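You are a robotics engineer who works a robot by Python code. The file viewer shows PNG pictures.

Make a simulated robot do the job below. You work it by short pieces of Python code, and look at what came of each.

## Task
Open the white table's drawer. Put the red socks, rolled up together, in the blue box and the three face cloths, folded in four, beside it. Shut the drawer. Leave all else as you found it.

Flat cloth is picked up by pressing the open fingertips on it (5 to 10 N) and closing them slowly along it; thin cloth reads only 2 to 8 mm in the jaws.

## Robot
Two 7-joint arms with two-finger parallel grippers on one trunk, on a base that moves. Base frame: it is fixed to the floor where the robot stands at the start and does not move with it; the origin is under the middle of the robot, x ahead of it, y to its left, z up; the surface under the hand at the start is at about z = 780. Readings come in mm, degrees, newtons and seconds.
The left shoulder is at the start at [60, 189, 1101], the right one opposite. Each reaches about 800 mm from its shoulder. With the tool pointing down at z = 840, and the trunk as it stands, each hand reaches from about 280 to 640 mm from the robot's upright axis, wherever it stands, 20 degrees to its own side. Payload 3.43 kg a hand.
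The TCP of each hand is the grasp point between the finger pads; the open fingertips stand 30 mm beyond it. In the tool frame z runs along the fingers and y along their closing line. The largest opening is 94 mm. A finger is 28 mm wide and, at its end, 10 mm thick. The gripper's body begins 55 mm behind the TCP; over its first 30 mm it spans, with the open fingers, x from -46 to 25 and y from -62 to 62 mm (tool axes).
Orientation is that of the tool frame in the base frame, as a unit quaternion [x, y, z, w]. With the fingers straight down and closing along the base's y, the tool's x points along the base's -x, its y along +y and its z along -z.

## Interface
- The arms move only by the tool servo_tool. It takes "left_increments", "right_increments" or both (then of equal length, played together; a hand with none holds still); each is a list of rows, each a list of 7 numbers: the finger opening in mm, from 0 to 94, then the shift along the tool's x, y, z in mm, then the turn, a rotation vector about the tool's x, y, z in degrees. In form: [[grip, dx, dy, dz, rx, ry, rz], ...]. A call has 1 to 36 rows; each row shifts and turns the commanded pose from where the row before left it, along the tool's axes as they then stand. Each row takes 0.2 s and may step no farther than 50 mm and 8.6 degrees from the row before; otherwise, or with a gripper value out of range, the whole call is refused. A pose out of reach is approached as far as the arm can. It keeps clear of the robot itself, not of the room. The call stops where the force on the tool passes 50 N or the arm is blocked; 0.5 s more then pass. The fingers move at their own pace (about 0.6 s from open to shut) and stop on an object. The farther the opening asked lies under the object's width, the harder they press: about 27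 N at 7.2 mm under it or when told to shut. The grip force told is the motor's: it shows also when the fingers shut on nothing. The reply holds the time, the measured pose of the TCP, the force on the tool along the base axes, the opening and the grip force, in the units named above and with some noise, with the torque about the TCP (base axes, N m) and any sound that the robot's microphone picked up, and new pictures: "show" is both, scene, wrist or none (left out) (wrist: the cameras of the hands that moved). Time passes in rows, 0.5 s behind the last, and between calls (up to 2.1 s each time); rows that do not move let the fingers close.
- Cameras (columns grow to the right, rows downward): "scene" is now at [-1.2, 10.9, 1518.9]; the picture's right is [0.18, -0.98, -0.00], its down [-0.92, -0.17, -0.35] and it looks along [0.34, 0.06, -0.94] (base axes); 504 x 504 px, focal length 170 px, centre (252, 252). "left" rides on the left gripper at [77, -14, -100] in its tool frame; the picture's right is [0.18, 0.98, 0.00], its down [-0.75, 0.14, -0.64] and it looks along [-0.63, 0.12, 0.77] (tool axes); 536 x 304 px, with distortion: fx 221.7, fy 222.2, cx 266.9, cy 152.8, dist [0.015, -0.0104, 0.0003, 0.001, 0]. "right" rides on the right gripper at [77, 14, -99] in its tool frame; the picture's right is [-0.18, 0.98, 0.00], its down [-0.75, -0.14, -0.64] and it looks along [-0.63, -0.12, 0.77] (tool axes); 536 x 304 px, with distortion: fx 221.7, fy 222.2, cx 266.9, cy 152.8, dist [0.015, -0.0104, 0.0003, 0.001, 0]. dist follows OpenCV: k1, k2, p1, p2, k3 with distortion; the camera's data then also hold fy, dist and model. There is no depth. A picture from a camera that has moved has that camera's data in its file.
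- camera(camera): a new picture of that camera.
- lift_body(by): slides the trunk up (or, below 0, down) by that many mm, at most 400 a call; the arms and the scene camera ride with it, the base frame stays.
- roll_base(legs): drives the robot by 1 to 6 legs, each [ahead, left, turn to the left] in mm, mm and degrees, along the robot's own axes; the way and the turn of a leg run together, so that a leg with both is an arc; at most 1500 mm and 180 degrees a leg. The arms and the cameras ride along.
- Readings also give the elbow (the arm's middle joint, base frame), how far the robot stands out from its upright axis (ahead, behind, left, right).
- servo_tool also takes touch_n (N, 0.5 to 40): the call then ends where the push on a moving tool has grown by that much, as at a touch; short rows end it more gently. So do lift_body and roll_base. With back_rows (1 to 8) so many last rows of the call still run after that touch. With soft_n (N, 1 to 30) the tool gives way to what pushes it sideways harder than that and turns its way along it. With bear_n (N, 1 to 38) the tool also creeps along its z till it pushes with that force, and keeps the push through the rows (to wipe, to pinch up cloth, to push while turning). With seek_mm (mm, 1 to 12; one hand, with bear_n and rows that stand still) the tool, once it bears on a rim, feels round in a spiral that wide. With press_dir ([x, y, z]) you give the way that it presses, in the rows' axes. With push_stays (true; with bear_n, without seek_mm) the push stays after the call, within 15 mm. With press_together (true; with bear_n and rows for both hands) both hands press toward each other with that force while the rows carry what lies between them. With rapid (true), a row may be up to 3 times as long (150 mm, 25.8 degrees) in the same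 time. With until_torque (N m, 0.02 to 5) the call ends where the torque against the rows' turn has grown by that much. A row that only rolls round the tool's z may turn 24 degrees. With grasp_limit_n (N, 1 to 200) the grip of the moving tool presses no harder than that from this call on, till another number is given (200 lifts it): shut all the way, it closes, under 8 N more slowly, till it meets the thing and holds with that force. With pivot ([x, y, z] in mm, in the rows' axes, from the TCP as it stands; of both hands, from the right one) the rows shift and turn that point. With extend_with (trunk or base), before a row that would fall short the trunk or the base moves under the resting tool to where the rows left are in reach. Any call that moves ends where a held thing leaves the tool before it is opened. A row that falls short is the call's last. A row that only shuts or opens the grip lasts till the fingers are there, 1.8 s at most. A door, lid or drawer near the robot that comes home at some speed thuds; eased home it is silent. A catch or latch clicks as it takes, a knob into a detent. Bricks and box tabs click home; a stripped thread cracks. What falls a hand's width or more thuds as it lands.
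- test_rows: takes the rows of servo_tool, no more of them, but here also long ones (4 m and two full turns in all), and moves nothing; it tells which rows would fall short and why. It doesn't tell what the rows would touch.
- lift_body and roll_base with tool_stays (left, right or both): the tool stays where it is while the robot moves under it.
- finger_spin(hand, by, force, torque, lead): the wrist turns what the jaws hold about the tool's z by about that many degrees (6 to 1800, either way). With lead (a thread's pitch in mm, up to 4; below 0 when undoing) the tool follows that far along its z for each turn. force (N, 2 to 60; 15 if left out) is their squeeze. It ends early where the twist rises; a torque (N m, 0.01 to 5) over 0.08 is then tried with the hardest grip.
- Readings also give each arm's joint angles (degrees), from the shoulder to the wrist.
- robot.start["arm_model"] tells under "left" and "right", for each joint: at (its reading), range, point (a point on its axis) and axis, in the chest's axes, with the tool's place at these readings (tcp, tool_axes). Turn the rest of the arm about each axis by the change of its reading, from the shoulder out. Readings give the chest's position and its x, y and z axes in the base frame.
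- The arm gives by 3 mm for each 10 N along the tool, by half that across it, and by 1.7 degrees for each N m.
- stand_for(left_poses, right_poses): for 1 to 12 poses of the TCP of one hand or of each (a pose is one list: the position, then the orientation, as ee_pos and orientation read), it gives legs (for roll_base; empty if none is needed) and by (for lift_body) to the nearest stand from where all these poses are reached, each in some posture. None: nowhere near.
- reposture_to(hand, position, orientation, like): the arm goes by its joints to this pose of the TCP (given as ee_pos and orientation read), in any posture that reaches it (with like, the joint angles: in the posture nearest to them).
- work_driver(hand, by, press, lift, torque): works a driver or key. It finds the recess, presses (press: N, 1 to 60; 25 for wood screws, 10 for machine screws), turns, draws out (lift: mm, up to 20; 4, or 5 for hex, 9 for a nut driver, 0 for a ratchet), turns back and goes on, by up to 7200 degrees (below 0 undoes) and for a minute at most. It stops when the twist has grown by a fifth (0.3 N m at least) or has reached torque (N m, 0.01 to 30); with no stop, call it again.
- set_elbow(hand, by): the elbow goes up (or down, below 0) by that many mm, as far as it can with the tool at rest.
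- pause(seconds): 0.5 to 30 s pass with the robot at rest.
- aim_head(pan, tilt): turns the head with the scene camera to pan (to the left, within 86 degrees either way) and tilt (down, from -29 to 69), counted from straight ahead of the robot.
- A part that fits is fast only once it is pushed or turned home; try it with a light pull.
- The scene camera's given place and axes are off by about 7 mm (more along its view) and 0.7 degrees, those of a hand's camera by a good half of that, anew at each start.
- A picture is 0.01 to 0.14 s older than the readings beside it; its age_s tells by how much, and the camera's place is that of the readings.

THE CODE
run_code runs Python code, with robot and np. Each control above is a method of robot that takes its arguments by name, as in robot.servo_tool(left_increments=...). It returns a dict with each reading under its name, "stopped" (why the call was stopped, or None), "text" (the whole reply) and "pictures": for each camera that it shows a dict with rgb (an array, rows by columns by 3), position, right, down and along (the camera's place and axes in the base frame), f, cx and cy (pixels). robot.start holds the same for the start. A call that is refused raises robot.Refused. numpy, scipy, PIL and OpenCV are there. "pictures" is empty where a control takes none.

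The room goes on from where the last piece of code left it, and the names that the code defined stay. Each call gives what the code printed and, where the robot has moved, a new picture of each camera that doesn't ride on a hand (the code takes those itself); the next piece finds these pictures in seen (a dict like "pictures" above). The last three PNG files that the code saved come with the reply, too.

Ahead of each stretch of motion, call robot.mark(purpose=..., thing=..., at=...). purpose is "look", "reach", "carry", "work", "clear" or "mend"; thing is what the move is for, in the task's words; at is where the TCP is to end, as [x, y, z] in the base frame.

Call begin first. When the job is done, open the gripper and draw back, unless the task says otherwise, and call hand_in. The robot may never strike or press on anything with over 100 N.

Request:
begin()

```text
The code runs in /workdir/runs/start0.
time: 0.0
left_ee_pos: [399.6, 191.0, 828.8]
left_orientation: [0.003, 1.0, 0.0, 0.002]
left_ft_force: [0.0, 0.0, 0.0]
left_moment: [0.0, 0.0, 0.0]
left_opening: 93.8
left_grip_force: 0.1
left_joint angles: [0.3, 22.1, 43.9, 95.5, -0.2, 18.1, -0.5]
left_elbow: [278.7, 190.1, 1281.1]
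right_ee_pos: [326.2, -123.6, 909.1]
right_orientation: [-0.002, 1.0, -0.001, 0.002]
right_ft_force: [0.0, 0.0, 0.0]
right_moment: [0.0, 0.0, 0.0]
right_opening: 93.8
right_grip_force: 0.0
right_joint angles: [-13.9, 0.5, 42.9, 113.9, -0.5, 22.5, 14.2]
right_elbow: [192.1, -155.9, 1351.1]
trunk travel left (down, up): [-673.0, 317.0]
robot x, y, heading: [-0.2, 1.0, -0.2]
stands out: [440.0, 230.0, 260.0, 270.0]
chest position: [1.3, 0.2, 1100.2]
chest axes: [[1.0, 0.0, -0.0013], [0.0, 1.0, -0.0002], [0.0013, 0.0002, 1.0]]
head pan, tilt: [10.6, 69.5]
at 0 s; pictures: scene
```

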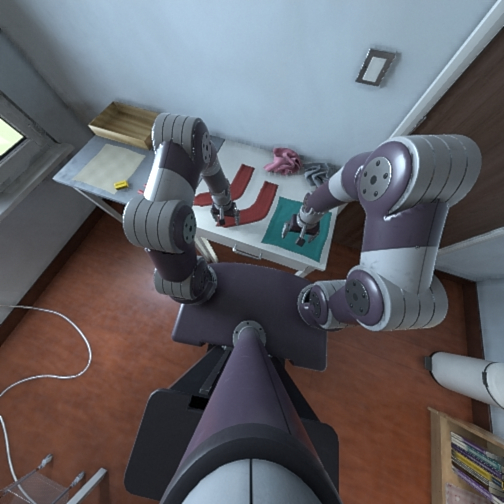

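```python
import numpy as np, cv2
from PIL import Image
print(robot.start.keys())
print(robot.start['arm_model'])
P={}
for c in ['scene','left','right']:
    r=robot.camera(camera=c)
    P[c]=r['pictures'][c]
    print(c,{k:v for k,v in P[c].items() if k!='rgb'})
im=Image.fromarray(P['scene']['rgb']).crop((40,80,380,320)).resize((1360,960),Image.LANCZOS);im.save('s.png')
Image.fromarray(P['left']['rgb']).resize((1340,760),Image.LANCZOS).save('l.png')
Image.fromarray(P['right']['rgb']).resize((1340,760),Image.LANCZOS).save('r.png')
```

```text
dict_keys(['stopped', 'text', 'time', 'left_ee_pos', 'left_orientation', 'left_ft_force', 'left_moment', 'left_opening', 'left_grip_force', 'left_joint angles', 'left_elbow', 'right_ee_pos', 'right_orientation', 'right_ft_force', 'right_moment', 'right_opening', 'right_grip_force', 'right_joint angles', 'right_elbow', 'trunk travel left (down, up)', 'robot x, y, heading', 'stands out', 'chest position', 'chest axes', 'head pan, tilt', 'pictures', 'arm_model'])
{'left': {'at': [0.31, 22.11, 43.9, 95.54, -0.17, 18.09, -0.49], 'range': [[-129.0, 129.0], [-18.0, 155.0], [-26.0, 95.0], [2.0, 147.0], [-164.0, 164.0], [-115.0, 55.0], [-172.0, 172.0]], 'point': [[58.7, 188.6, -99.5], [58.6, 188.6, 0.5], [118.1, 188.9, 147.7], [277.2, 189.8, 180.7], [337.6, 190.1, 109.7], [396.0, 190.5, -64.7], [396.5, 190.6, -134.7]], 'axis': [[-0.0013, -0.0002, 1.0], [-0.0055, 1.0, 0.0002], [-0.0055, 1.0, 0.0002], [-0.0055, 1.0, 0.0002], [-0.3176, -0.0019, 0.9482], [-0.0026, 1.0, 0.0011], [-0.0076, -0.0011, 1.0]], 'slides': [False, False, False, False, False, False, False], 'tcp': [397.6, 190.7, -269.7], 'tool_axes': [[-1.0, 0.0059, -0.0075], [0.0059, 1.0, 0.0012], [0.0076, 0.0011, -1.0]]}, 'right': {'at': [-13.91, 0.5, 42.86, 113.92, -0.49, 22.49, 14.17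], 'range': [[-129.0, 129.0], [-18.0, 155.0], [-26.0, 95.0], [2.0, 147.0], [-164.0, 164.0], [-115.0, 55.0], [-172.0, 172.0]], 'point': [[58.7, -189.0, -99.6], [58.6, -189.0, 0.4], [59.7, -188.7, 159.2], [189.9, -156.5, 251.0], [253.4, -140.7, 184.6], [322.6, -123.6, 15.1], [323.1, -123.7, -54.9]], 'axis': [[0.0013, 0.0002, -1.0], [-0.2405, 0.9707, -0.0001], [-0.2405, 0.9707, -0.0001], [-0.2405, 0.9707, -0.0001], [0.3762, 0.0931, -0.9219], [-0.2481, 0.9687, -0.0034], [0.0061, -0.002, -1.0]], 'slides': [False, False, False, False, False, False, False], 'tcp': [323.9, -124.0, -189.9], 'tool_axes': [[-1.0, -0.0035, -0.0061], [-0.0035, 1.0, -0.002], [0.0061, -0.002, -1.0]]}}
scene {'position': array([-1.2000e+00,  1.0900e+01,  1.5189e+03]), 'right': array([ 1.839e-01, -9.830e-01, -1.000e-04]), 'down': array([-0.9209, -0.1722, -0.3497]), 'along': array([ 0.3438,  0.0644, -0.9368]), 'f': 170.5, 'cx': 252.0, 'cy': 252.0, 'age_s': 0.035}
left {'position': array([321.9, 178.3, 928.4]), 'right': array([-1.791e-01,  9.839e-01, -1.000e-04]), 'down': array([0.7514, 0.1368, 0.6455]), 'along': array([ 0.6351,  0.1156, -0.7638]), 'f': 221.7, 'cx': 266.9, 'cy': 152.8, 'fy': 222.2, 'dist': array([ 0.015 , -0.0104,  0.0003,  0.001 ,  0.    ]), 'model': 'radial', 'age_s': 0.024}
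right {'position': array([ 248.7, -108. , 1007.6]), 'right': array([ 0.1797,  0.9837, -0.002 ]), 'down': array([ 0.7523, -0.1361,  0.6446]), 'along': array([ 0.6338, -0.1173, -0.7645]), 'f': 221.7, 'cx': 266.9, 'cy': 152.8, 'fy': 222.2, 'dist': array([ 0.015 , -0.0104,  0.0003,  0.001 ,  0.    ]), 'model': 'radial', 'age_s': 0.02}
at 0 s; pictures: s.png, l.png, r.png
```

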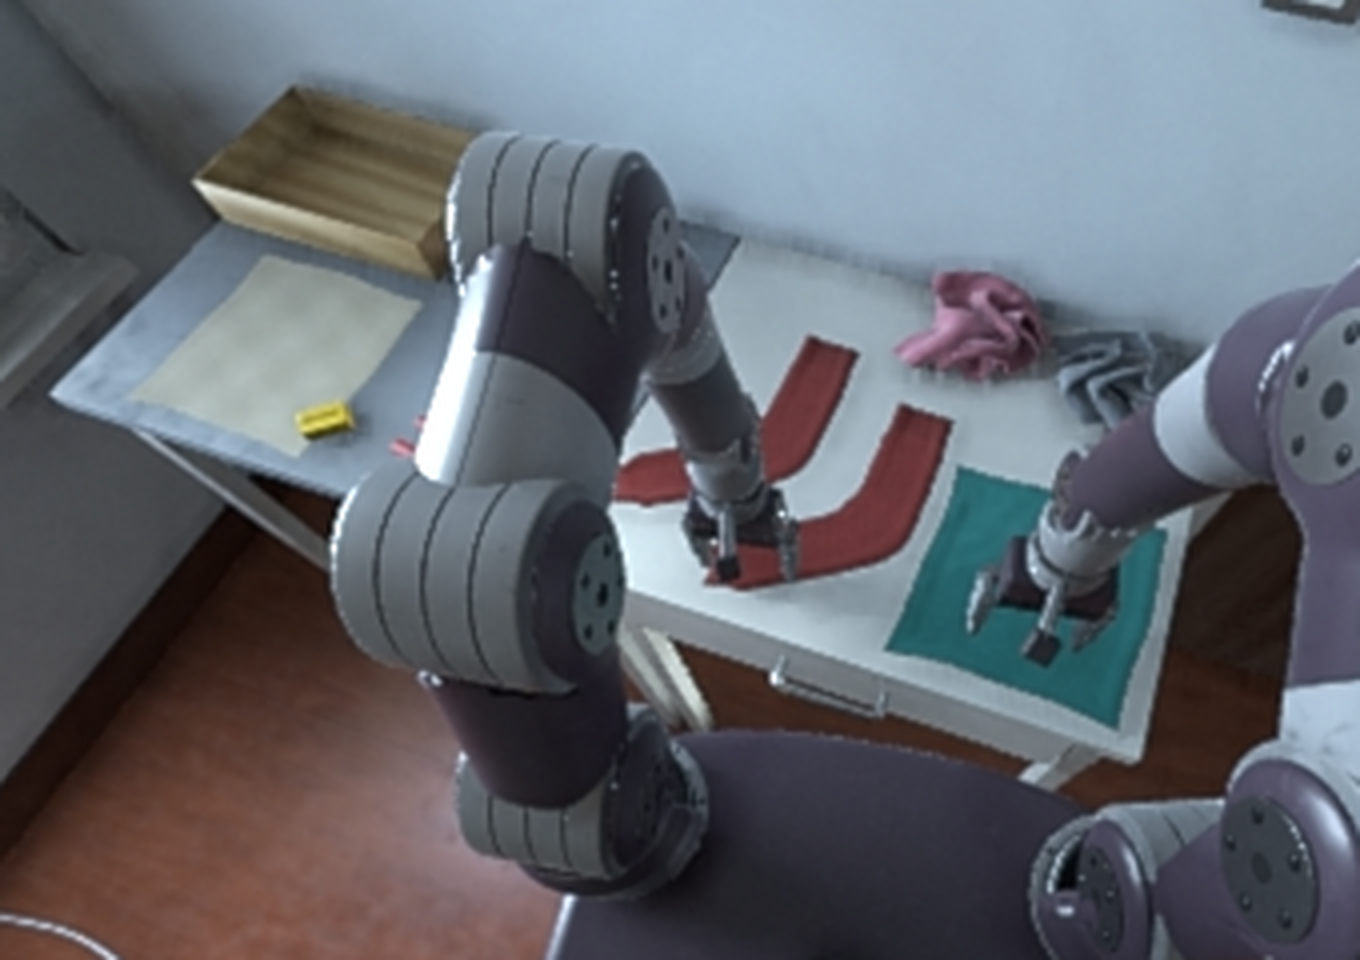

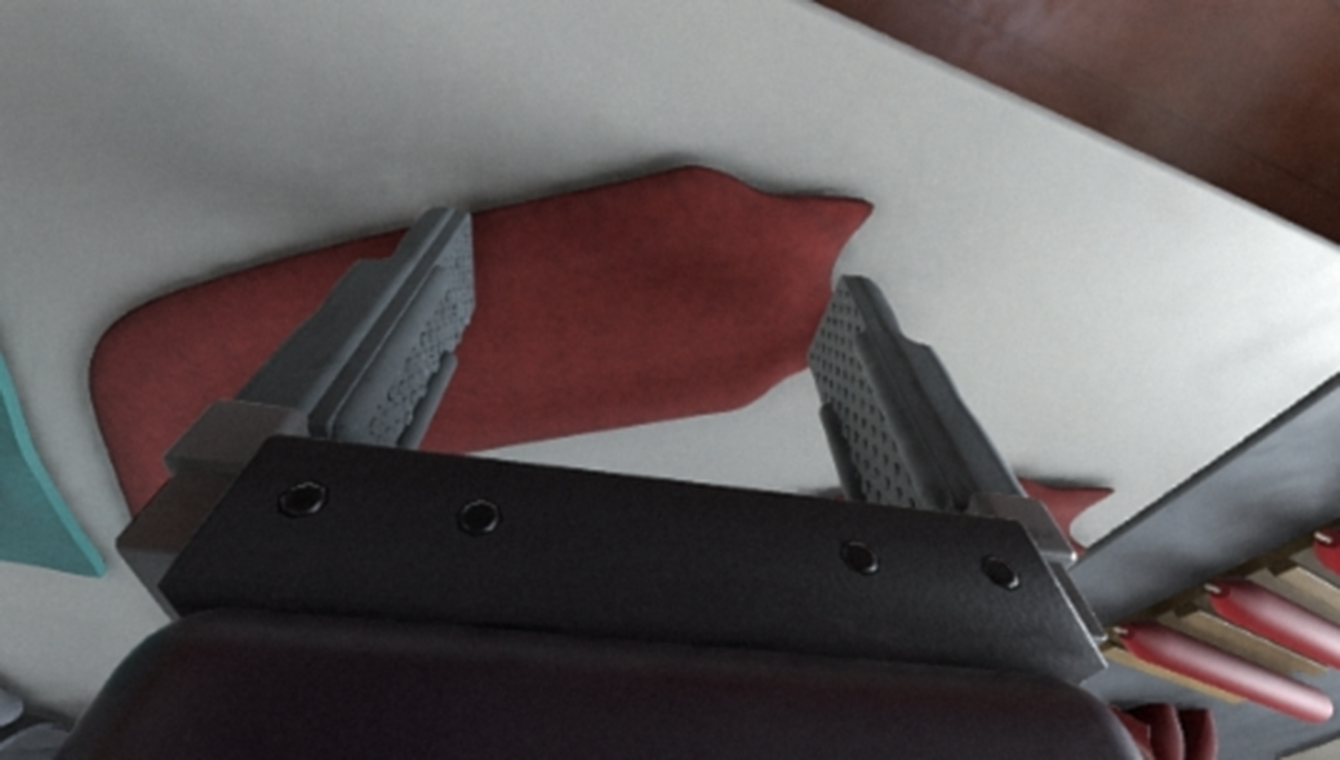

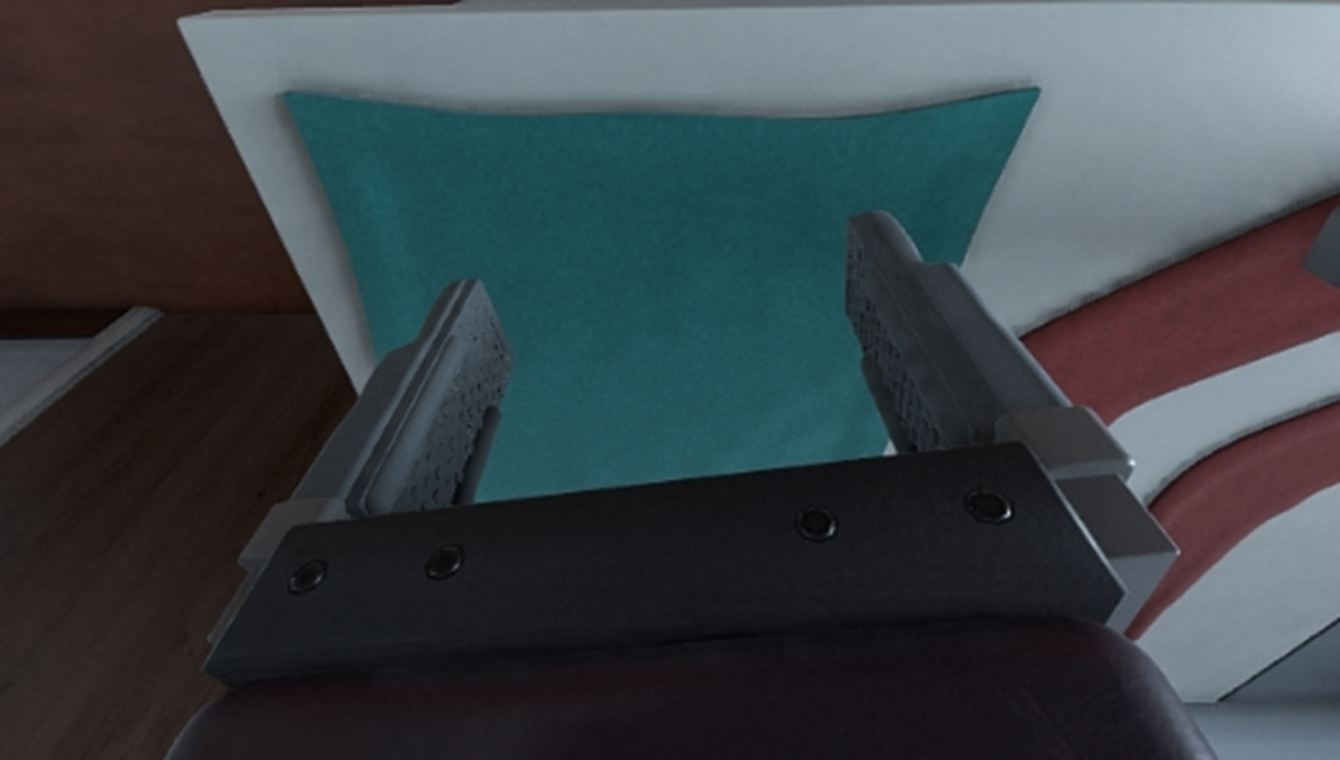

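```python
from scipy.spatial.transform import Rotation as Rot, Slerp
from PIL import ImageDraw
def proj(p,X):
    X=np.asarray(X,float); d=X-p['position']
    z=d@p['along']; x=(d@p['right'])/z; y=(d@p['down'])/z
    if 'dist' in p:
        k1,k2,p1,p2,k3=p['dist']; r2=x*x+y*y; r2c=np.minimum(r2,2.5)
        g=1+k1*r2c+k2*r2c*r2c
        x,y=x*g+2*p1*x*y+p2*(r2+2*x*x), y*g+p1*(r2+2*y*y)+2*p2*x*y
    u=p['cx']+p['f']*x; v=p['cy']+p.get('fy',p['f'])*y
    u=np.where(z>1,u,-1e4)
    return np.stack([u,v],-1)
def ray(p,u,v):
    if 'dist' in p:
        K=np.array([[p['f'],0,p['cx']],[0,p['fy'],p['cy']],[0,0,1]])
        x,y=cv2.undistortPoints(np.array([[[u,v]]],float),K,p['dist'])[0,0]
    else: x,y=(u-p['cx'])/p['f'],(v-p['cy'])/p['f']
    d=p['along']+x*p['right']+y*p['down']; return d/np.linalg.norm(d)
def hit(p,u,v,z=780):
    d=ray(p,u,v); return p['position']+d*(z-p['position'][2])/d[2]
def tri(obs):
    A=np.zeros((3,3));b=np.zeros(3)
    for p,u,v in obs:
        d=ray(p,u,v);M=np.eye(3)-np.outer(d,d);A+=M;b+=M@p['position']
    X=np.linalg.solve(A,b)
    return X,[np.round(proj(p,X)-[u,v],1) for p,u,v in obs]
def ortho(p,xr=(150,800),yr=(-400,500),z=780,s=1.5,fn=None,grid=50,gain=1.0,pts=None):
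    xs=np.arange(xr[1],xr[0],-1/s); ys=np.arange(yr[1],yr[0],-1/s)
    X=np.stack(list(np.meshgrid(xs,ys,indexing='ij'))+[np.full((len(xs),len(ys)),z)],-1)
    uv=proj(p,X).astype(np.float32)
    o=cv2.remap(p['rgb'],uv[...,0]-0.0,uv[...,1]-0.0,cv2.INTER_CUBIC)
    o=np.clip(o.astype(float)*gain,0,255).astype(np.uint8)
    im=Image.fromarray(o); 
    if grid:
        d=ImageDraw.Draw(im,'RGBA')
        for x in range(int(np.ceil(xr[0]/grid)*grid),int(xr[1])+1,grid):
            r=(xr[1]-x)*s; d.line([(0,r),(im.width,r)],fill=(255,255,0,70)); d.text((2,r),str(x),fill=(255,255,0,255))
        for y in range(int(np.ceil(yr[0]/grid)*grid),int(yr[1])+1,grid):
            c=(yr[1]-y)*s; d.line([(c,0),(c,im.height)],fill=(255,255,0,70)); d.text((c+2,2),str(y),fill=(255,255,0,255))
        if pts is not None:
            for q in pts:
                c=(yr[1]-q[1])*s; r=(xr[1]-q[0])*s; d.ellipse([c-3,r-3,c+3,r+3],outline=(255,0,255,255))
    if fn: im.save(fn)
    return im
ortho(P['scene'],fn='s.png',yr=(-400,600),s=1.3);ortho(P['left'],fn='l.png',yr=(-400,600),s=1.3);ortho(P['right'],fn='r.png',yr=(-400,600),s=1.3)
```

```text
at 0 s; pictures: s.png, l.png, r.png
```

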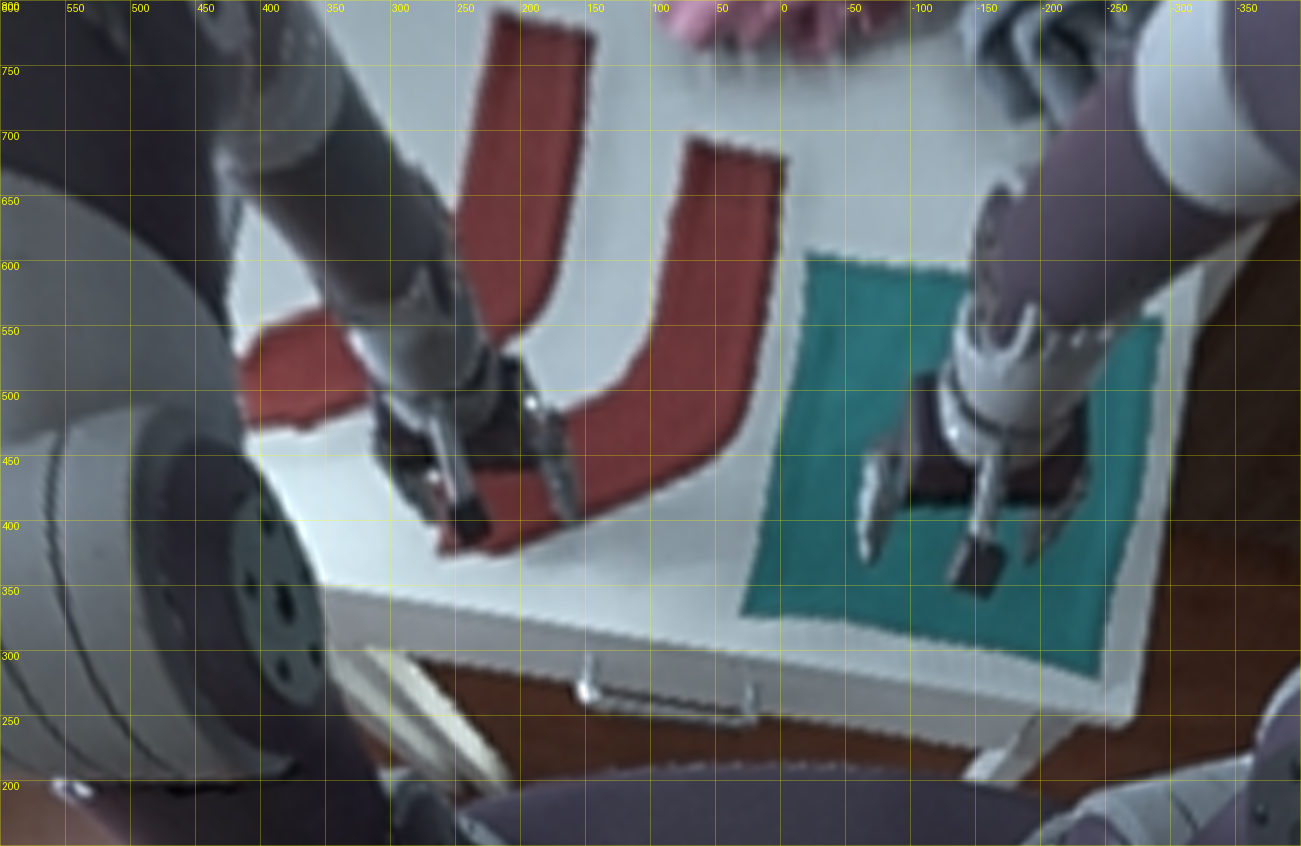

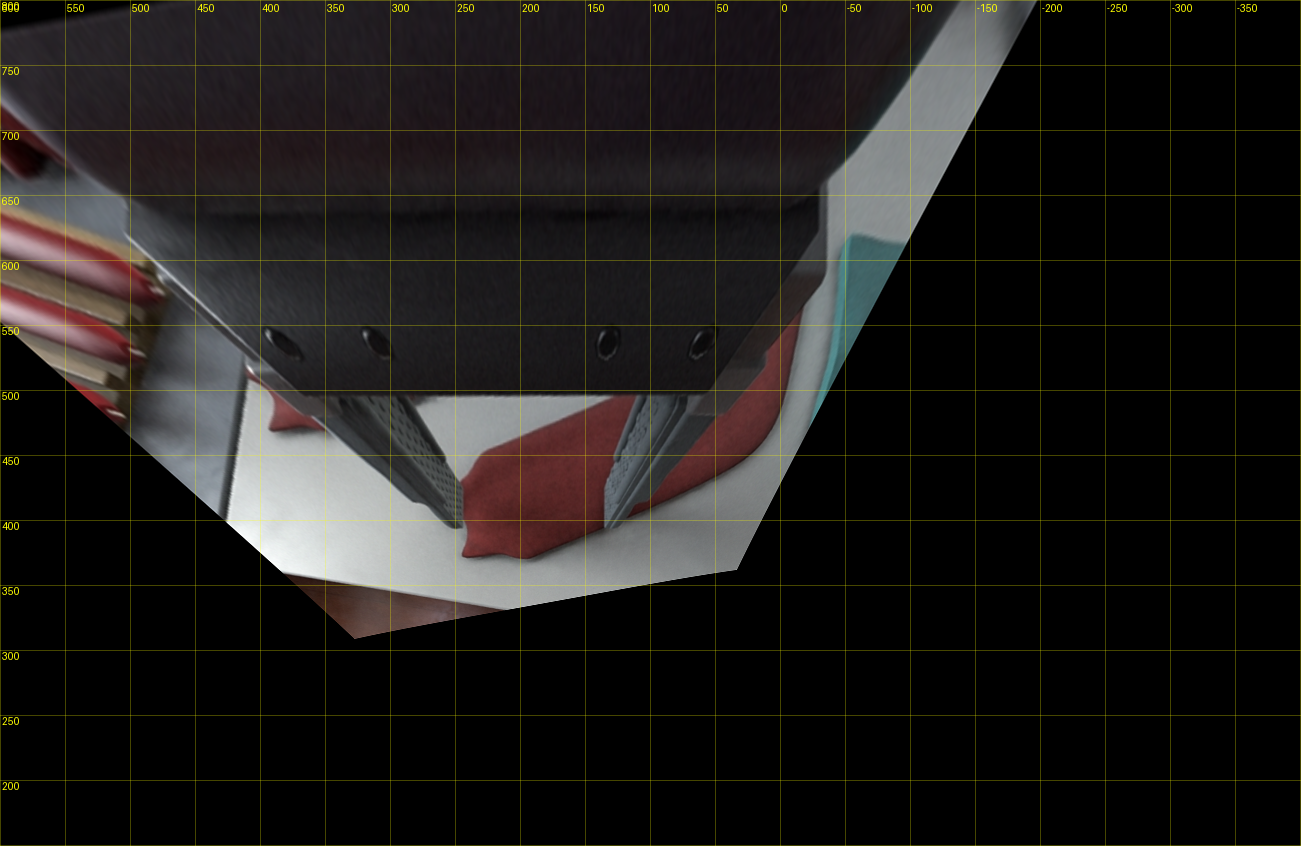

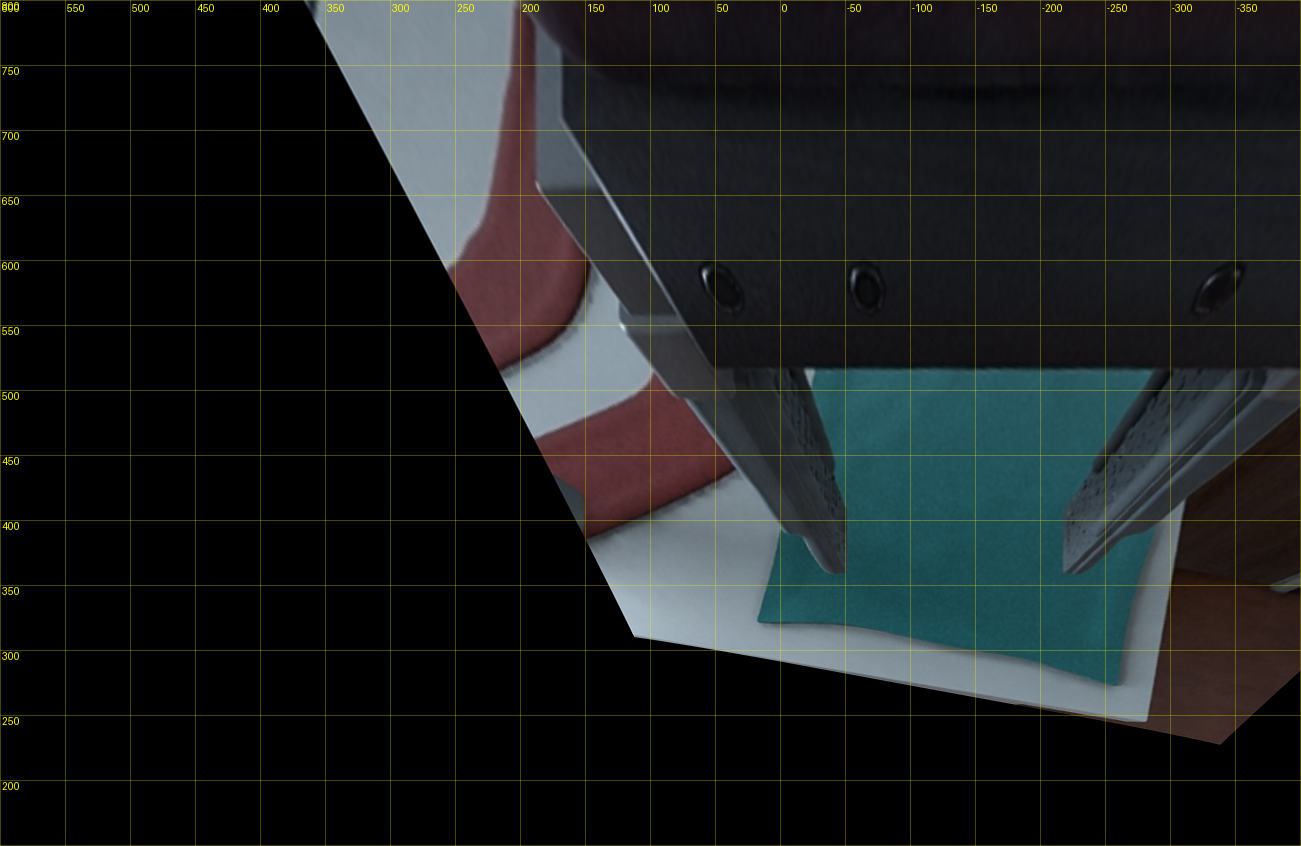

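```python
imgs=[robot.camera(camera='scene')['pictures']['scene']['rgb'].astype(float) for i in range(6)]
S=dict(P['scene']);S['rgb']=np.mean(imgs,0).astype(np.uint8)
ortho(S,fn='s.png',xr=(100,1100),yr=(-500,700),s=1.0)
Image.fromarray(S['rgb']).resize((1260,1260),Image.LANCZOS).save('l.png')
```

```text
at 0 s; pictures: s.png, l.png
```

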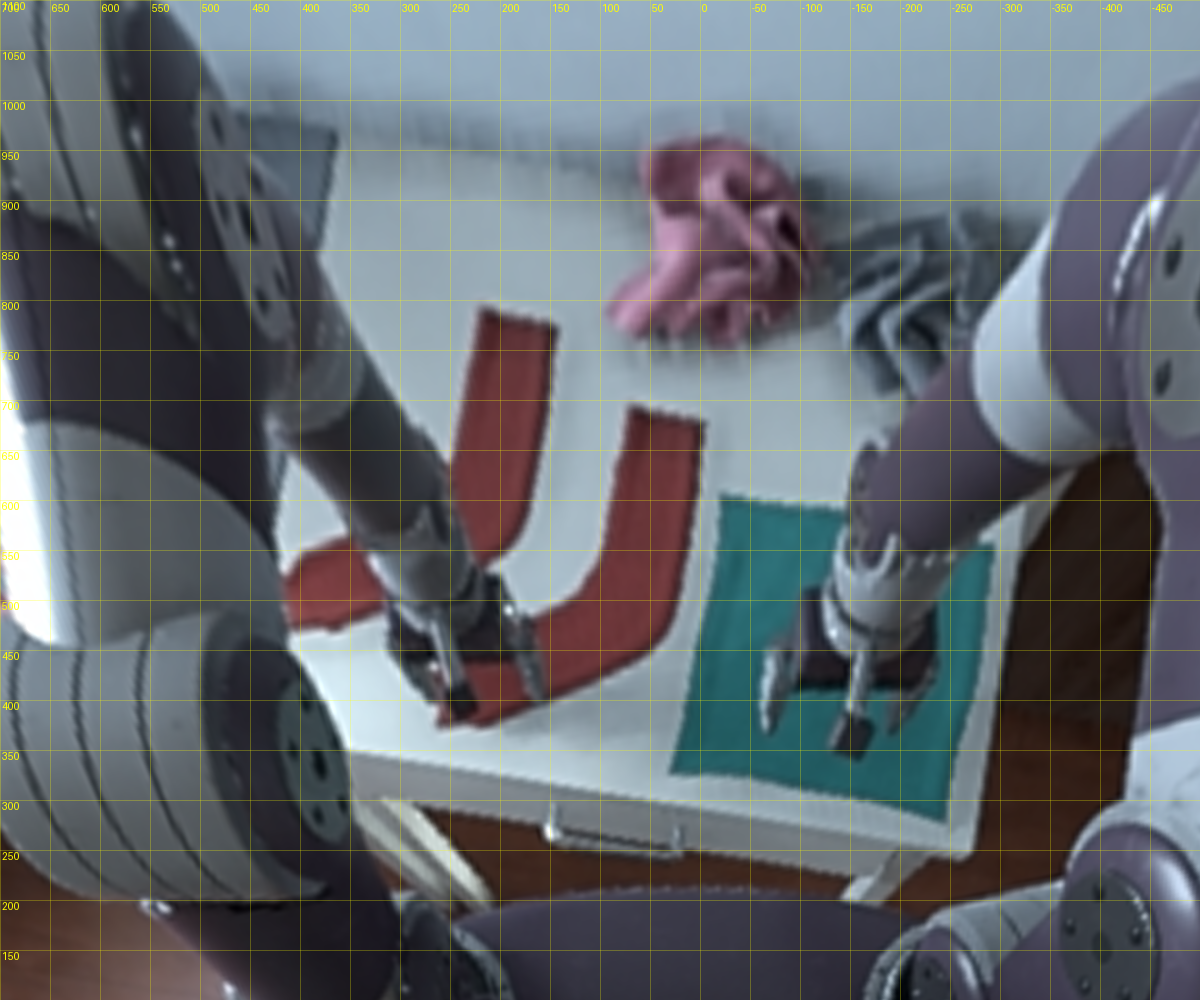

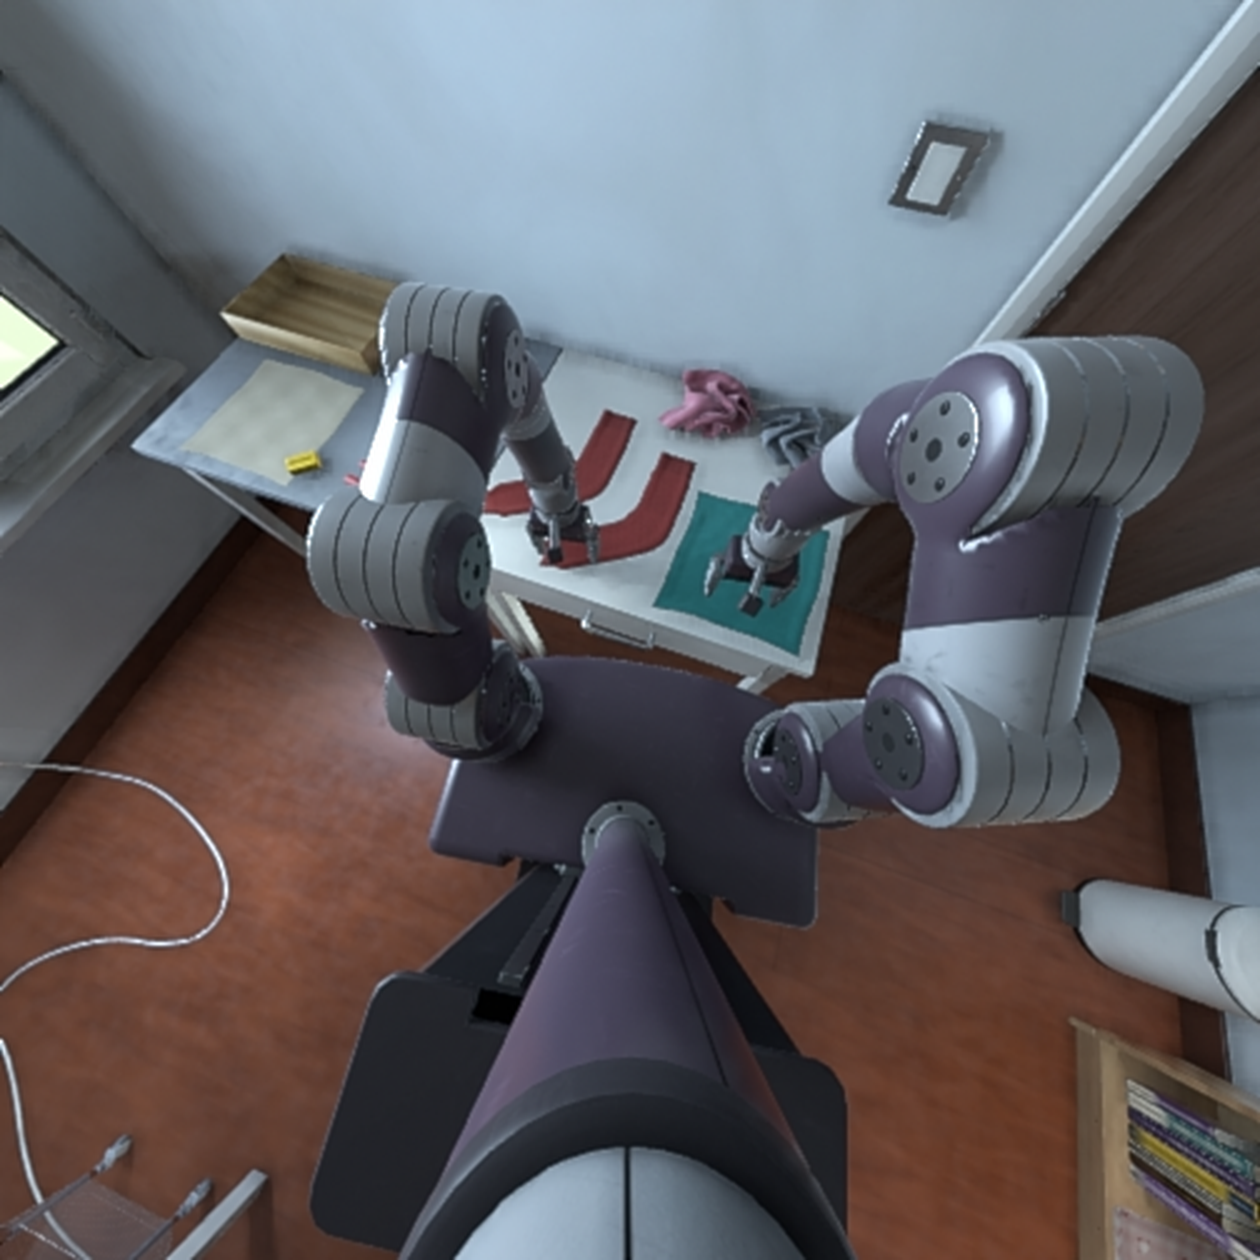

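```python
import time
AM=robot.start['arm_model']
def fk(h,q,allp=False):
    m=AM[h]; R=np.eye(3); t=np.zeros(3); pts=[]
    for i in range(7):
        p=R@np.array(m['point'][i])+t; a=R@np.array(m['axis'][i]); a/=np.linalg.norm(a)
        pts.append(p)
        Ri=Rot.from_rotvec(a*np.radians(q[i]-m['at'][i])).as_matrix()
        R=Ri@R; t=Ri@(t-p)+p
    tcp=R@np.array(m['tcp'])+t; Rt=R@np.array(m['tool_axes']).T
    return (tcp,Rt,np.array(pts)) if allp else (tcp,Rt)
ST=dict(robot.start)
def pose(h): return np.array(ST[h+'_ee_pos'],float),Rot.from_quat(ST[h+'_orientation'])
def rel(p0,R0,p1,R1,g): return [float(g)]+list(R0.inv().apply(p1-p0))+list(np.degrees((R0.inv()*R1).as_rotvec()))
DOWN=Rot.from_quat([0,1,0,0])
p0,R0=pose('right')
for tgt in [(250,-120,800),(200,-120,800),(150,-120,800),(650,-190,810),(670,-190,810),(200,0,700),(150,0,700)]:
    r=robot.test_rows(right_increments=[rel(p0,R0,np.array(tgt,float),DOWN,90)])
    print(tgt,r['text'])
print(r.keys())
```

```text
(250, -120, 800) right hand would fall short: row 1 (row 1: the arm would meet the robot's body; short by 25.0 mm and 0.0 degrees; the last pose is in reach with the trunk moved by 50.0 mm; with extend_with the robot looks for a place from which the rows are in reach)
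(200, -120, 800) right hand would fall short: row 1 (row 1: the arm would meet the robot's body; short by 86.0 mm and 0.0 degrees; the last pose is in reach with the trunk moved by 50.0 mm; with extend_with the robot looks for a place from which the rows are in reach)
(150, -120, 800) right hand would fall short: row 1 (row 1: the arm would meet the robot's body; short by 136.0 mm and 0.0 degrees; the last pose is in reach with the trunk moved by 200.0 mm; with extend_with the robot looks for a place from which the rows are in reach)
(650, -190, 810) right hand would fall short: row 1 (row 1: joint 6 at its end (1 is at the shoulder); short by 33.0 mm and 0.0 degrees; no clear posture reaches the last pose from here; it does with the base 100.0 mm ahead and 0.0 to the left; it does with the tool turned by [0.0, -15.0, 0.0] degrees about the base axes; with extend_with the robot looks for a place from which the rows are in reach)
(670, -190, 810) right hand would fall short: row 1 (row 1: joint 6 at its end (1 is at the shoulder); short by 54.0 mm and 0.0 degrees; no clear posture reaches the last pose from here; it does with the base 100.0 mm ahead and 0.0 to the left; it does with the tool turned by [0.0, -30.0, 0.0] degrees about the base axes; with extend_with the robot looks for a place from which the rows are in reach)
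(200, 0, 700) every row is in reach
(150, 0, 700) right hand would fall short: row 1 (row 1: the arm would meet the robot's body; short by 196.0 mm and 0.0 degrees; the last pose is in reach with the trunk moved by -350.0 mm; with extend_with the robot looks for a place from which the rows are in reach)
dict_keys(['stopped', 'text', 'right hand would fall short', 'pictures'])
at 0 s; pictures: scene
```

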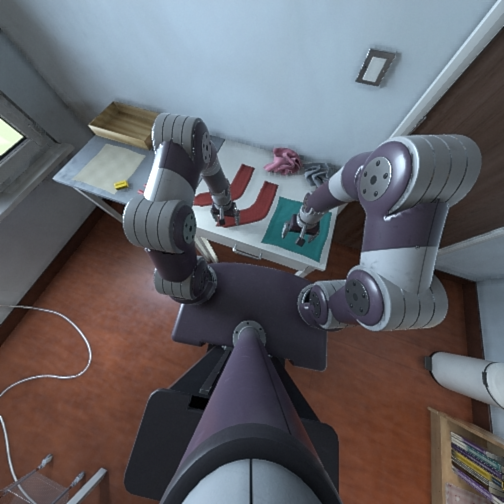

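```python
def chain(h,poses,g=90):
    p,R=pose(h); rows=[]
    for (q,S) in poses:
        q=np.array(q,float); rows.append(rel(p,R,q,S,g)); p,R=q,S
    return rows
def T(h,poses):
    r=robot.test_rows(**{h+'_increments':chain(h,poses)}); return r['text']
def Rz(a): return Rot.from_euler('z',a,degrees=True)
def Ry(a): return Rot.from_euler('y',a,degrees=True)
def Rx(a): return Rot.from_euler('x',a,degrees=True)
for tilt in (30,60):
  for z in (700,):
    for y in (-190,-100,0):
        print(tilt,y,z,T('right',[((400,y,z),Ry(tilt)*DOWN),((-50,y,z),Ry(tilt)*DOWN)])[:170])
for tilt in (0,15,30,45,60):
    print(tilt,T('right',[((400,-190,810),Ry(-tilt)*DOWN),((900,-190,810),Ry(-tilt)*DOWN)])[:170])
```

```text
30 -190 700 right hand would fall short: row 2 (row 2: the arm would meet the robot's body; short by 126.0 mm and 0.0 degrees; no clear posture reaches the last pose from here; it do
30 -100 700 right hand would fall short: row 2 (row 2: the arm would meet the robot's body; short by 133.0 mm and 0.0 degrees; the last pose is in reach with the trunk moved by 100.0
30 0 700 right hand would fall short: row 1, 2 (row 1: joint 6 at its end (1 is at the shoulder); short by 7.0 mm and 1.0 degrees; no clear posture reaches the last pose from here
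60 -190 700 right hand would fall short: row 1, 2 (row 1: joint 6 at its end (1 is at the shoulder); short by 94.0 mm and 25.0 degrees; another posture of the arm reaches the last po
60 -100 700 right hand would fall short: row 1, 2 (row 1: joint 6 at its end (1 is at the shoulder); short by 93.0 mm and 26.0 degrees; another posture of the arm reaches the last po
60 0 700 right hand would fall short: row 1, 2 (row 1: joint 6 at its end (1 is at the shoulder); short by 114.0 mm and 27.0 degrees; the last pose is in reach with the trunk move
0 right hand would fall short: row 2 (row 2: joint 6 at its end (1 is at the shoulder); short by 280.0 mm and 0.0 degrees; no clear posture reaches the last pose from here;
15 right hand would fall short: row 2 (row 2: joint 6 at its end (1 is at the shoulder); short by 200.0 mm and 0.0 degrees; no clear posture reaches the last pose from here;
30 right hand would fall short: row 1, 2 (row 1: joint 2 at its end (1 is at the shoulder); short by 44.0 mm and 9.0 degrees; no clear posture reaches the last pose from her
45 right hand would fall short: row 1, 2 (row 1: joint 2 at its end (1 is at the shoulder); short by 80.0 mm and 25.0 degrees; no clear posture reaches the last pose from he
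60 right hand would fall short: row 1, 2 (row 1: joint 2 at its end (1 is at the shoulder); short by 98.0 mm and 41.0 degrees; no clear posture reaches the last pose from he
at 0 s; pictures: scene
```

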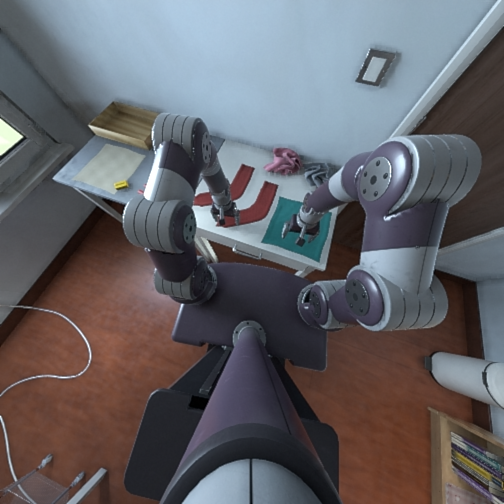

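```python
from scipy.optimize import least_squares
def chest(st=None):
    st=st or ST
    return np.array(st['chest position'],float),np.array(st['chest axes'],float).T
def ik(h,p,R,q0=None,ch=None,n=1,margin=1.0):
    cp,cR=ch or chest()
    pl=cR.T@(np.array(p,float)-cp); Rl=cR.T@R.as_matrix()
    rg=np.array(AM[h]['range'],float); lo,hi=rg[:,0]+margin,rg[:,1]-margin
    q0=np.clip(np.array(q0 if q0 is not None else ST[h+'_joint angles'],float),lo+.01,hi-.01)
    best=None; rs=np.random.RandomState(0)
    for k in range(n):
        s=q0 if k==0 else rs.uniform(lo,hi)
        def f(q):
            t,M=fk(h,q)
            return np.r_[t-pl,200*Rot.from_matrix(M@Rl.T).as_rotvec(),0.003*(q-s)]
        o=least_squares(f,s,bounds=(lo,hi),max_nfev=60)
        e=np.linalg.norm(o.fun[:6])
        if best is None or e<best[0]: best=(e,o.x)
        if e<0.5: break
    return best
t0=time.time()
for cz in (1000,1100,1200,1300):
    for tilt in (-30,0,15,30,45,60):
        ok=[]
        q=None
        for x in range(150,900,25):
            e,q=ik('right',(x,-189,810),Ry(-tilt)*DOWN,q0=q,ch=(np.array([0,0,cz]),np.eye(3)))
            if e<1.5: ok.append(x)
        print(cz,tilt,(min(ok),max(ok)) if ok else None)
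print(time.time()-t0)
```

```text
1000 -30 (150, 325)
1000 0 (200, 575)
1000 15 (250, 675)
1000 30 (275, 750)
1000 45 (150, 775)
1000 60 (225, 825)
1100 -30 (150, 375)
1100 0 (150, 600)
1100 15 (150, 675)
1100 30 (150, 725)
1100 45 (175, 775)
1100 60 (250, 800)
1200 -30 (150, 400)
1200 0 (150, 600)
1200 15 (150, 675)
1200 30 (150, 700)
1200 45 (150, 725)
1200 60 (200, 750)
1300 -30 (150, 400)
1300 0 (150, 575)
1300 15 (150, 625)
1300 30 (150, 650)
1300 45 (150, 675)
1300 60 (150, 675)
18.83207869529724
at 0 s; pictures: none, as the robot has not moved
```

```python
# tool pointing inward (+y) for right hand, probing under the chest
import re
def short(txt):
    m=re.search(r'fall short: (.*?); short by ([\d.]+) mm and ([\d.]+) deg',txt); return (m.group(1),m.group(2),m.group(3)) if m else txt
for tl in (50,70):
  for z in (650,720):
    for x in (100,50,0,-50,-100,-150):
        R=Rx(tl)*DOWN
        e,q=ik('right',(x,0,z),R,n=3)
        print(tl,z,x,'ik',round(e,1),short(T('right',[((330,-450,850),DOWN),((x,-500,z),Rx(tl)*Rz(-60)*DOWN),((x,0,z),Rx(tl)*Rz(-60)*DOWN)])))
```

```text
50 650 100 ik 0.0 ('row 2, 3 (row 2: joint 6 at its end (1 is at the shoulder)', '84.0', '21.0')
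50 650 50 ik 0.0 ('row 2, 3 (row 2: joint 6 at its end (1 is at the shoulder)', '85.0', '19.0')
50 650 0 ik 0.0 ('row 2, 3 (row 2: joint 6 at its end (1 is at the shoulder)', '92.0', '18.0')
50 650 -50 ik 0.0 ('row 2, 3 (row 2: joint 6 at its end (1 is at the shoulder)', '96.0', '18.0')
50 650 -100 ik 0.0 ('row 2, 3 (row 2: joint 6 at its end (1 is at the shoulder)', '112.0', '18.0')
50 650 -150 ik 0.0 ('row 2, 3 (row 2: joint 6 at its end (1 is at the shoulder)', '126.0', '19.0')
50 720 100 ik 0.0 ('row 2, 3 (row 2: joint 6 at its end (1 is at the shoulder)', '77.0', '22.0')
50 720 50 ik 0.0 ('row 2, 3 (row 2: joint 6 at its end (1 is at the shoulder)', '81.0', '20.0')
50 720 0 ik 0.0 ('row 2, 3 (row 2: joint 6 at its end (1 is at the shoulder)', '88.0', '19.0')
50 720 -50 ik 0.0 ('row 2, 3 (row 2: joint 6 at its end (1 is at the shoulder)', '98.0', '19.0')
50 720 -100 ik 0.0 ('row 2, 3 (row 2: joint 6 at its end (1 is at the shoulder)', '110.0', '18.0')
50 720 -150 ik 0.0 ('row 2, 3 (row 2: joint 6 at its end (1 is at the shoulder)', '125.0', '19.0')
70 650 100 ik 0.0 ('row 2, 3 (row 2: joint 6 at its end (1 is at the shoulder)', '159.0', '47.0')
70 650 50 ik 0.0 ('row 2, 3 (row 2: joint 6 at its end (1 is at the shoulder)', '172.0', '45.0')
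70 650 0 ik 25.1 ('row 2, 3 (row 2: joint 6 at its end (1 is at the shoulder)', '184.0', '43.0')
70 650 -50 ik 0.0 ('row 2, 3 (row 2: joint 6 at its end (1 is at the shoulder)', '196.0', '41.0')
70 650 -100 ik 0.0 ('row 2, 3 (row 2: joint 6 at its end (1 is at the shoulder)', '206.0', '40.0')
70 650 -150 ik 0.0 ('row 2, 3 (row 2: joint 6 at its end (1 is at the shoulder)', '226.0', '39.0')
70 720 100 ik 0.0 ('row 2, 3 (row 2: joint 6 at its end (1 is at the shoulder)', '145.0', '49.0')
70 720 50 ik 0.0 ('row 2, 3 (row 2: joint 6 at its end (1 is at the shoulder)', '161.0', '46.0')
70 720 0 ik 0.0 ('row 2, 3 (row 2: joint 6 at its end (1 is at the shoulder)', '178.0', '45.0')
70 720 -50 ik 0.0 ('row 2, 3 (row 2: joint 6 at its end (1 is at the shoulder)', '193.0', '43.0')
70 720 -100 ik 0.0 ('row 2, 3 (row 2: joint 6 at its end (1 is at the shoulder)', '211.0', '42.0')
70 720 -150 ik 0.0 ('row 2, 3 (row 2: joint 6 at its end (1 is at the shoulder)', '226.0', '41.0')
at 0 s; pictures: scene
```

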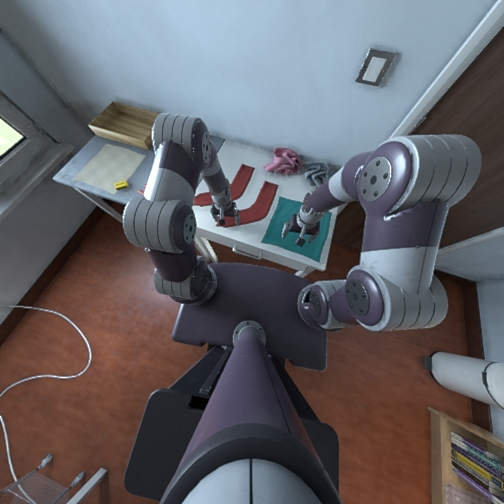

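```python
def qpose(h,q):
    cp,cR=chest(); t,M=fk(h,q); return cp+cR@t,Rot.from_matrix(cR@M)
q0=np.array(ST['right_joint angles'])
for j1 in (0,-25):
  for q1 in ([j1,95,45,70,0,10,0],[j1,110,40,75,0,15,0]):
    q1=np.array(q1,float)
    ps=[qpose('right',q0+(q1-q0)*s) for s in np.linspace(0,1,9)[1:]]
    print(np.round(ps[-1][0]),np.round(ps[-1][1].apply([0,0,1]),2),short(T('right',ps)))
    end=np.array([-250,0 if j1 else -189,ps[-1][0][2]])
    ps2=ps+[(ps[-1][0]+(end-ps[-1][0])*s,ps[-1][1]) for s in np.linspace(0,1,9)[1:]]
    print('  ',[np.round(p[0]).tolist() for p in ps2[8:]],T('right',ps2)[:200])
```

```text
[  57. -189.  534.] [-0.64 -0.   -0.77] every row is in reach
   [[18.0, -189.0, 534.0], [-20.0, -189.0, 534.0], [-58.0, -189.0, 534.0], [-97.0, -189.0, 534.0], [-135.0, -189.0, 534.0], [-173.0, -189.0, 534.0], [-212.0, -189.0, 534.0], [-250.0, -189.0, 534.0]] right hand would fall short: row 13, 14, 15, 16 (row 13: the arm would meet the robot's body; short by 29.0 mm and 0.0 degrees; no clear posture reaches the last pose from here; it does with the base 
[ -86. -189.  573.] [-0.87 -0.   -0.5 ] every row is in reach
   [[-106.0, -189.0, 573.0], [-127.0, -189.0, 573.0], [-147.0, -189.0, 573.0], [-168.0, -189.0, 573.0], [-188.0, -189.0, 573.0], [-209.0, -189.0, 573.0], [-229.0, -189.0, 573.0], [-250.0, -189.0, 573.0]] right hand would fall short: row 9, 10, 11, 12, 13, 14, 15, 16 (row 9: the arm would meet the robot's body; short by 18.0 mm and 0.0 degrees; no clear posture reaches the last pose from here; it does 
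[  57. -190.  534.] [-0.58 -0.27 -0.77] every row is in reach
   [[19.0, -166.0, 534.0], [-20.0, -143.0, 534.0], [-58.0, -119.0, 534.0], [-97.0, -95.0, 534.0], [-135.0, -71.0, 534.0], [-173.0, -48.0, 534.0], [-212.0, -24.0, 534.0], [-250.0, 0.0, 534.0]] right hand would fall short: row 9, 10, 11, 12, 13, 14, 15, 16 (row 9: the arm would meet the robot's body; short by 18.0 mm and 0.0 degrees; no clear posture reaches the last pose from here; it does 
[ -72. -250.  573.] [-0.78 -0.37 -0.5 ] every row is in reach
   [[-94.0, -219.0, 573.0], [-117.0, -188.0, 573.0], [-139.0, -156.0, 573.0], [-161.0, -125.0, 573.0], [-183.0, -94.0, 573.0], [-206.0, -63.0, 573.0], [-228.0, -31.0, 573.0], [-250.0, 0.0, 573.0]] right hand would fall short: row 9, 10, 11, 12, 13, 14, 15, 16 (row 9: the arm can't take that pose from this posture; short by 39.0 mm and 0.0 degrees; no clear posture reaches the last pose from her
at 0 s; pictures: scene
```

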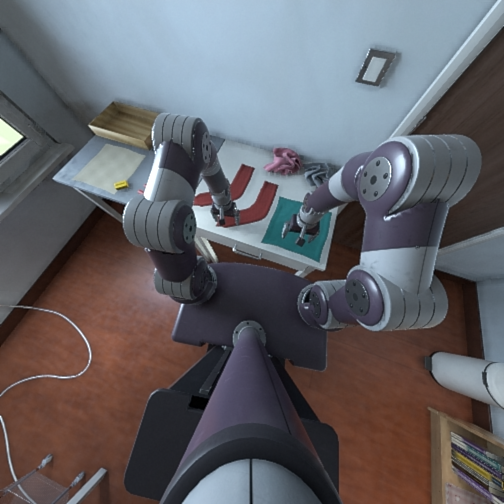

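```python
for z in (480,550,620,680):
  for y in (-189,-140,-100,-50,0):
    R=Ry(45)*DOWN
    q1=np.array([0,80,40,75,0,20,0.])
    ps=[qpose('right',q0+(q1-q0)*s) for s in np.linspace(0,1,5)[1:]]
    ang=np.degrees(np.arctan2(y+189,140))
    Rr=Ry(35)*DOWN
    ps+=[((200,y,z),Rr)]
    xs=list(range(175,-176,-25))
    ps+=[((x,y,z),Rr) for x in xs]
    t=T('right',ps)
    m=re.search(r'\(row (\d+): (.*?); short by ([\d.]+)',t)
    print(z,y,(np.round(ps[int(m.group(1))-1][0]),m.group(2),m.group(3)) if m else t)
```

```text
480 -189 (array([-100, -189,  480]), "the arm would meet the robot's body", '25.0')
480 -140 (array([   0, -140,  480]), "the arm would meet the robot's body", '23.0')
480 -100 (array([  50, -100,  480]), "the arm would meet the robot's body", '23.0')
480 -50 (array([100, -50, 480]), "the arm would meet the robot's body", '11.0')
480 0 (array([175,   0, 480]), "the arm would meet the robot's body", '17.0')
550 -189 (array([-125, -189,  550]), "the arm would meet the robot's body", '22.0')
550 -140 (array([   0, -140,  550]), "the arm would meet the robot's body", '12.0')
550 -100 (array([   0, -100,  550]), "the arm would meet the robot's body", '25.0')
550 -50 (array([ 25, -50, 550]), "the arm would meet the robot's body", '25.0')
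550 0 (array([ 50,   0, 550]), "the arm would meet the robot's body", '25.0')
620 -189 (array([-150, -189,  620]), "the arm would meet the robot's body", '25.0')
620 -140 (array([ -25, -140,  620]), "the arm would meet the robot's body", '12.0')
620 -100 (array([   0, -100,  620]), "the arm would meet the robot's body", '25.0')
620 -50 (array([ 25, -50, 620]), "the arm would meet the robot's body", '12.0')
620 0 (array([ 25,   0, 620]), "the arm would meet the robot's body", '25.0')
680 -189 (array([ -25, -189,  680]), "the arm would meet the robot's body", '23.0')
680 -140 (array([  50, -140,  680]), "the arm would meet the robot's body", '3.0')
680 -100 (array([  50, -100,  680]), "the arm would meet the robot's body", '8.0')
680 -50 (array([ 50, -50, 680]), "the arm would meet the robot's body", '16.0')
680 0 (array([ 50,   0, 680]), "the arm would meet the robot's body", '20.0')
at 0 s; pictures: scene
```

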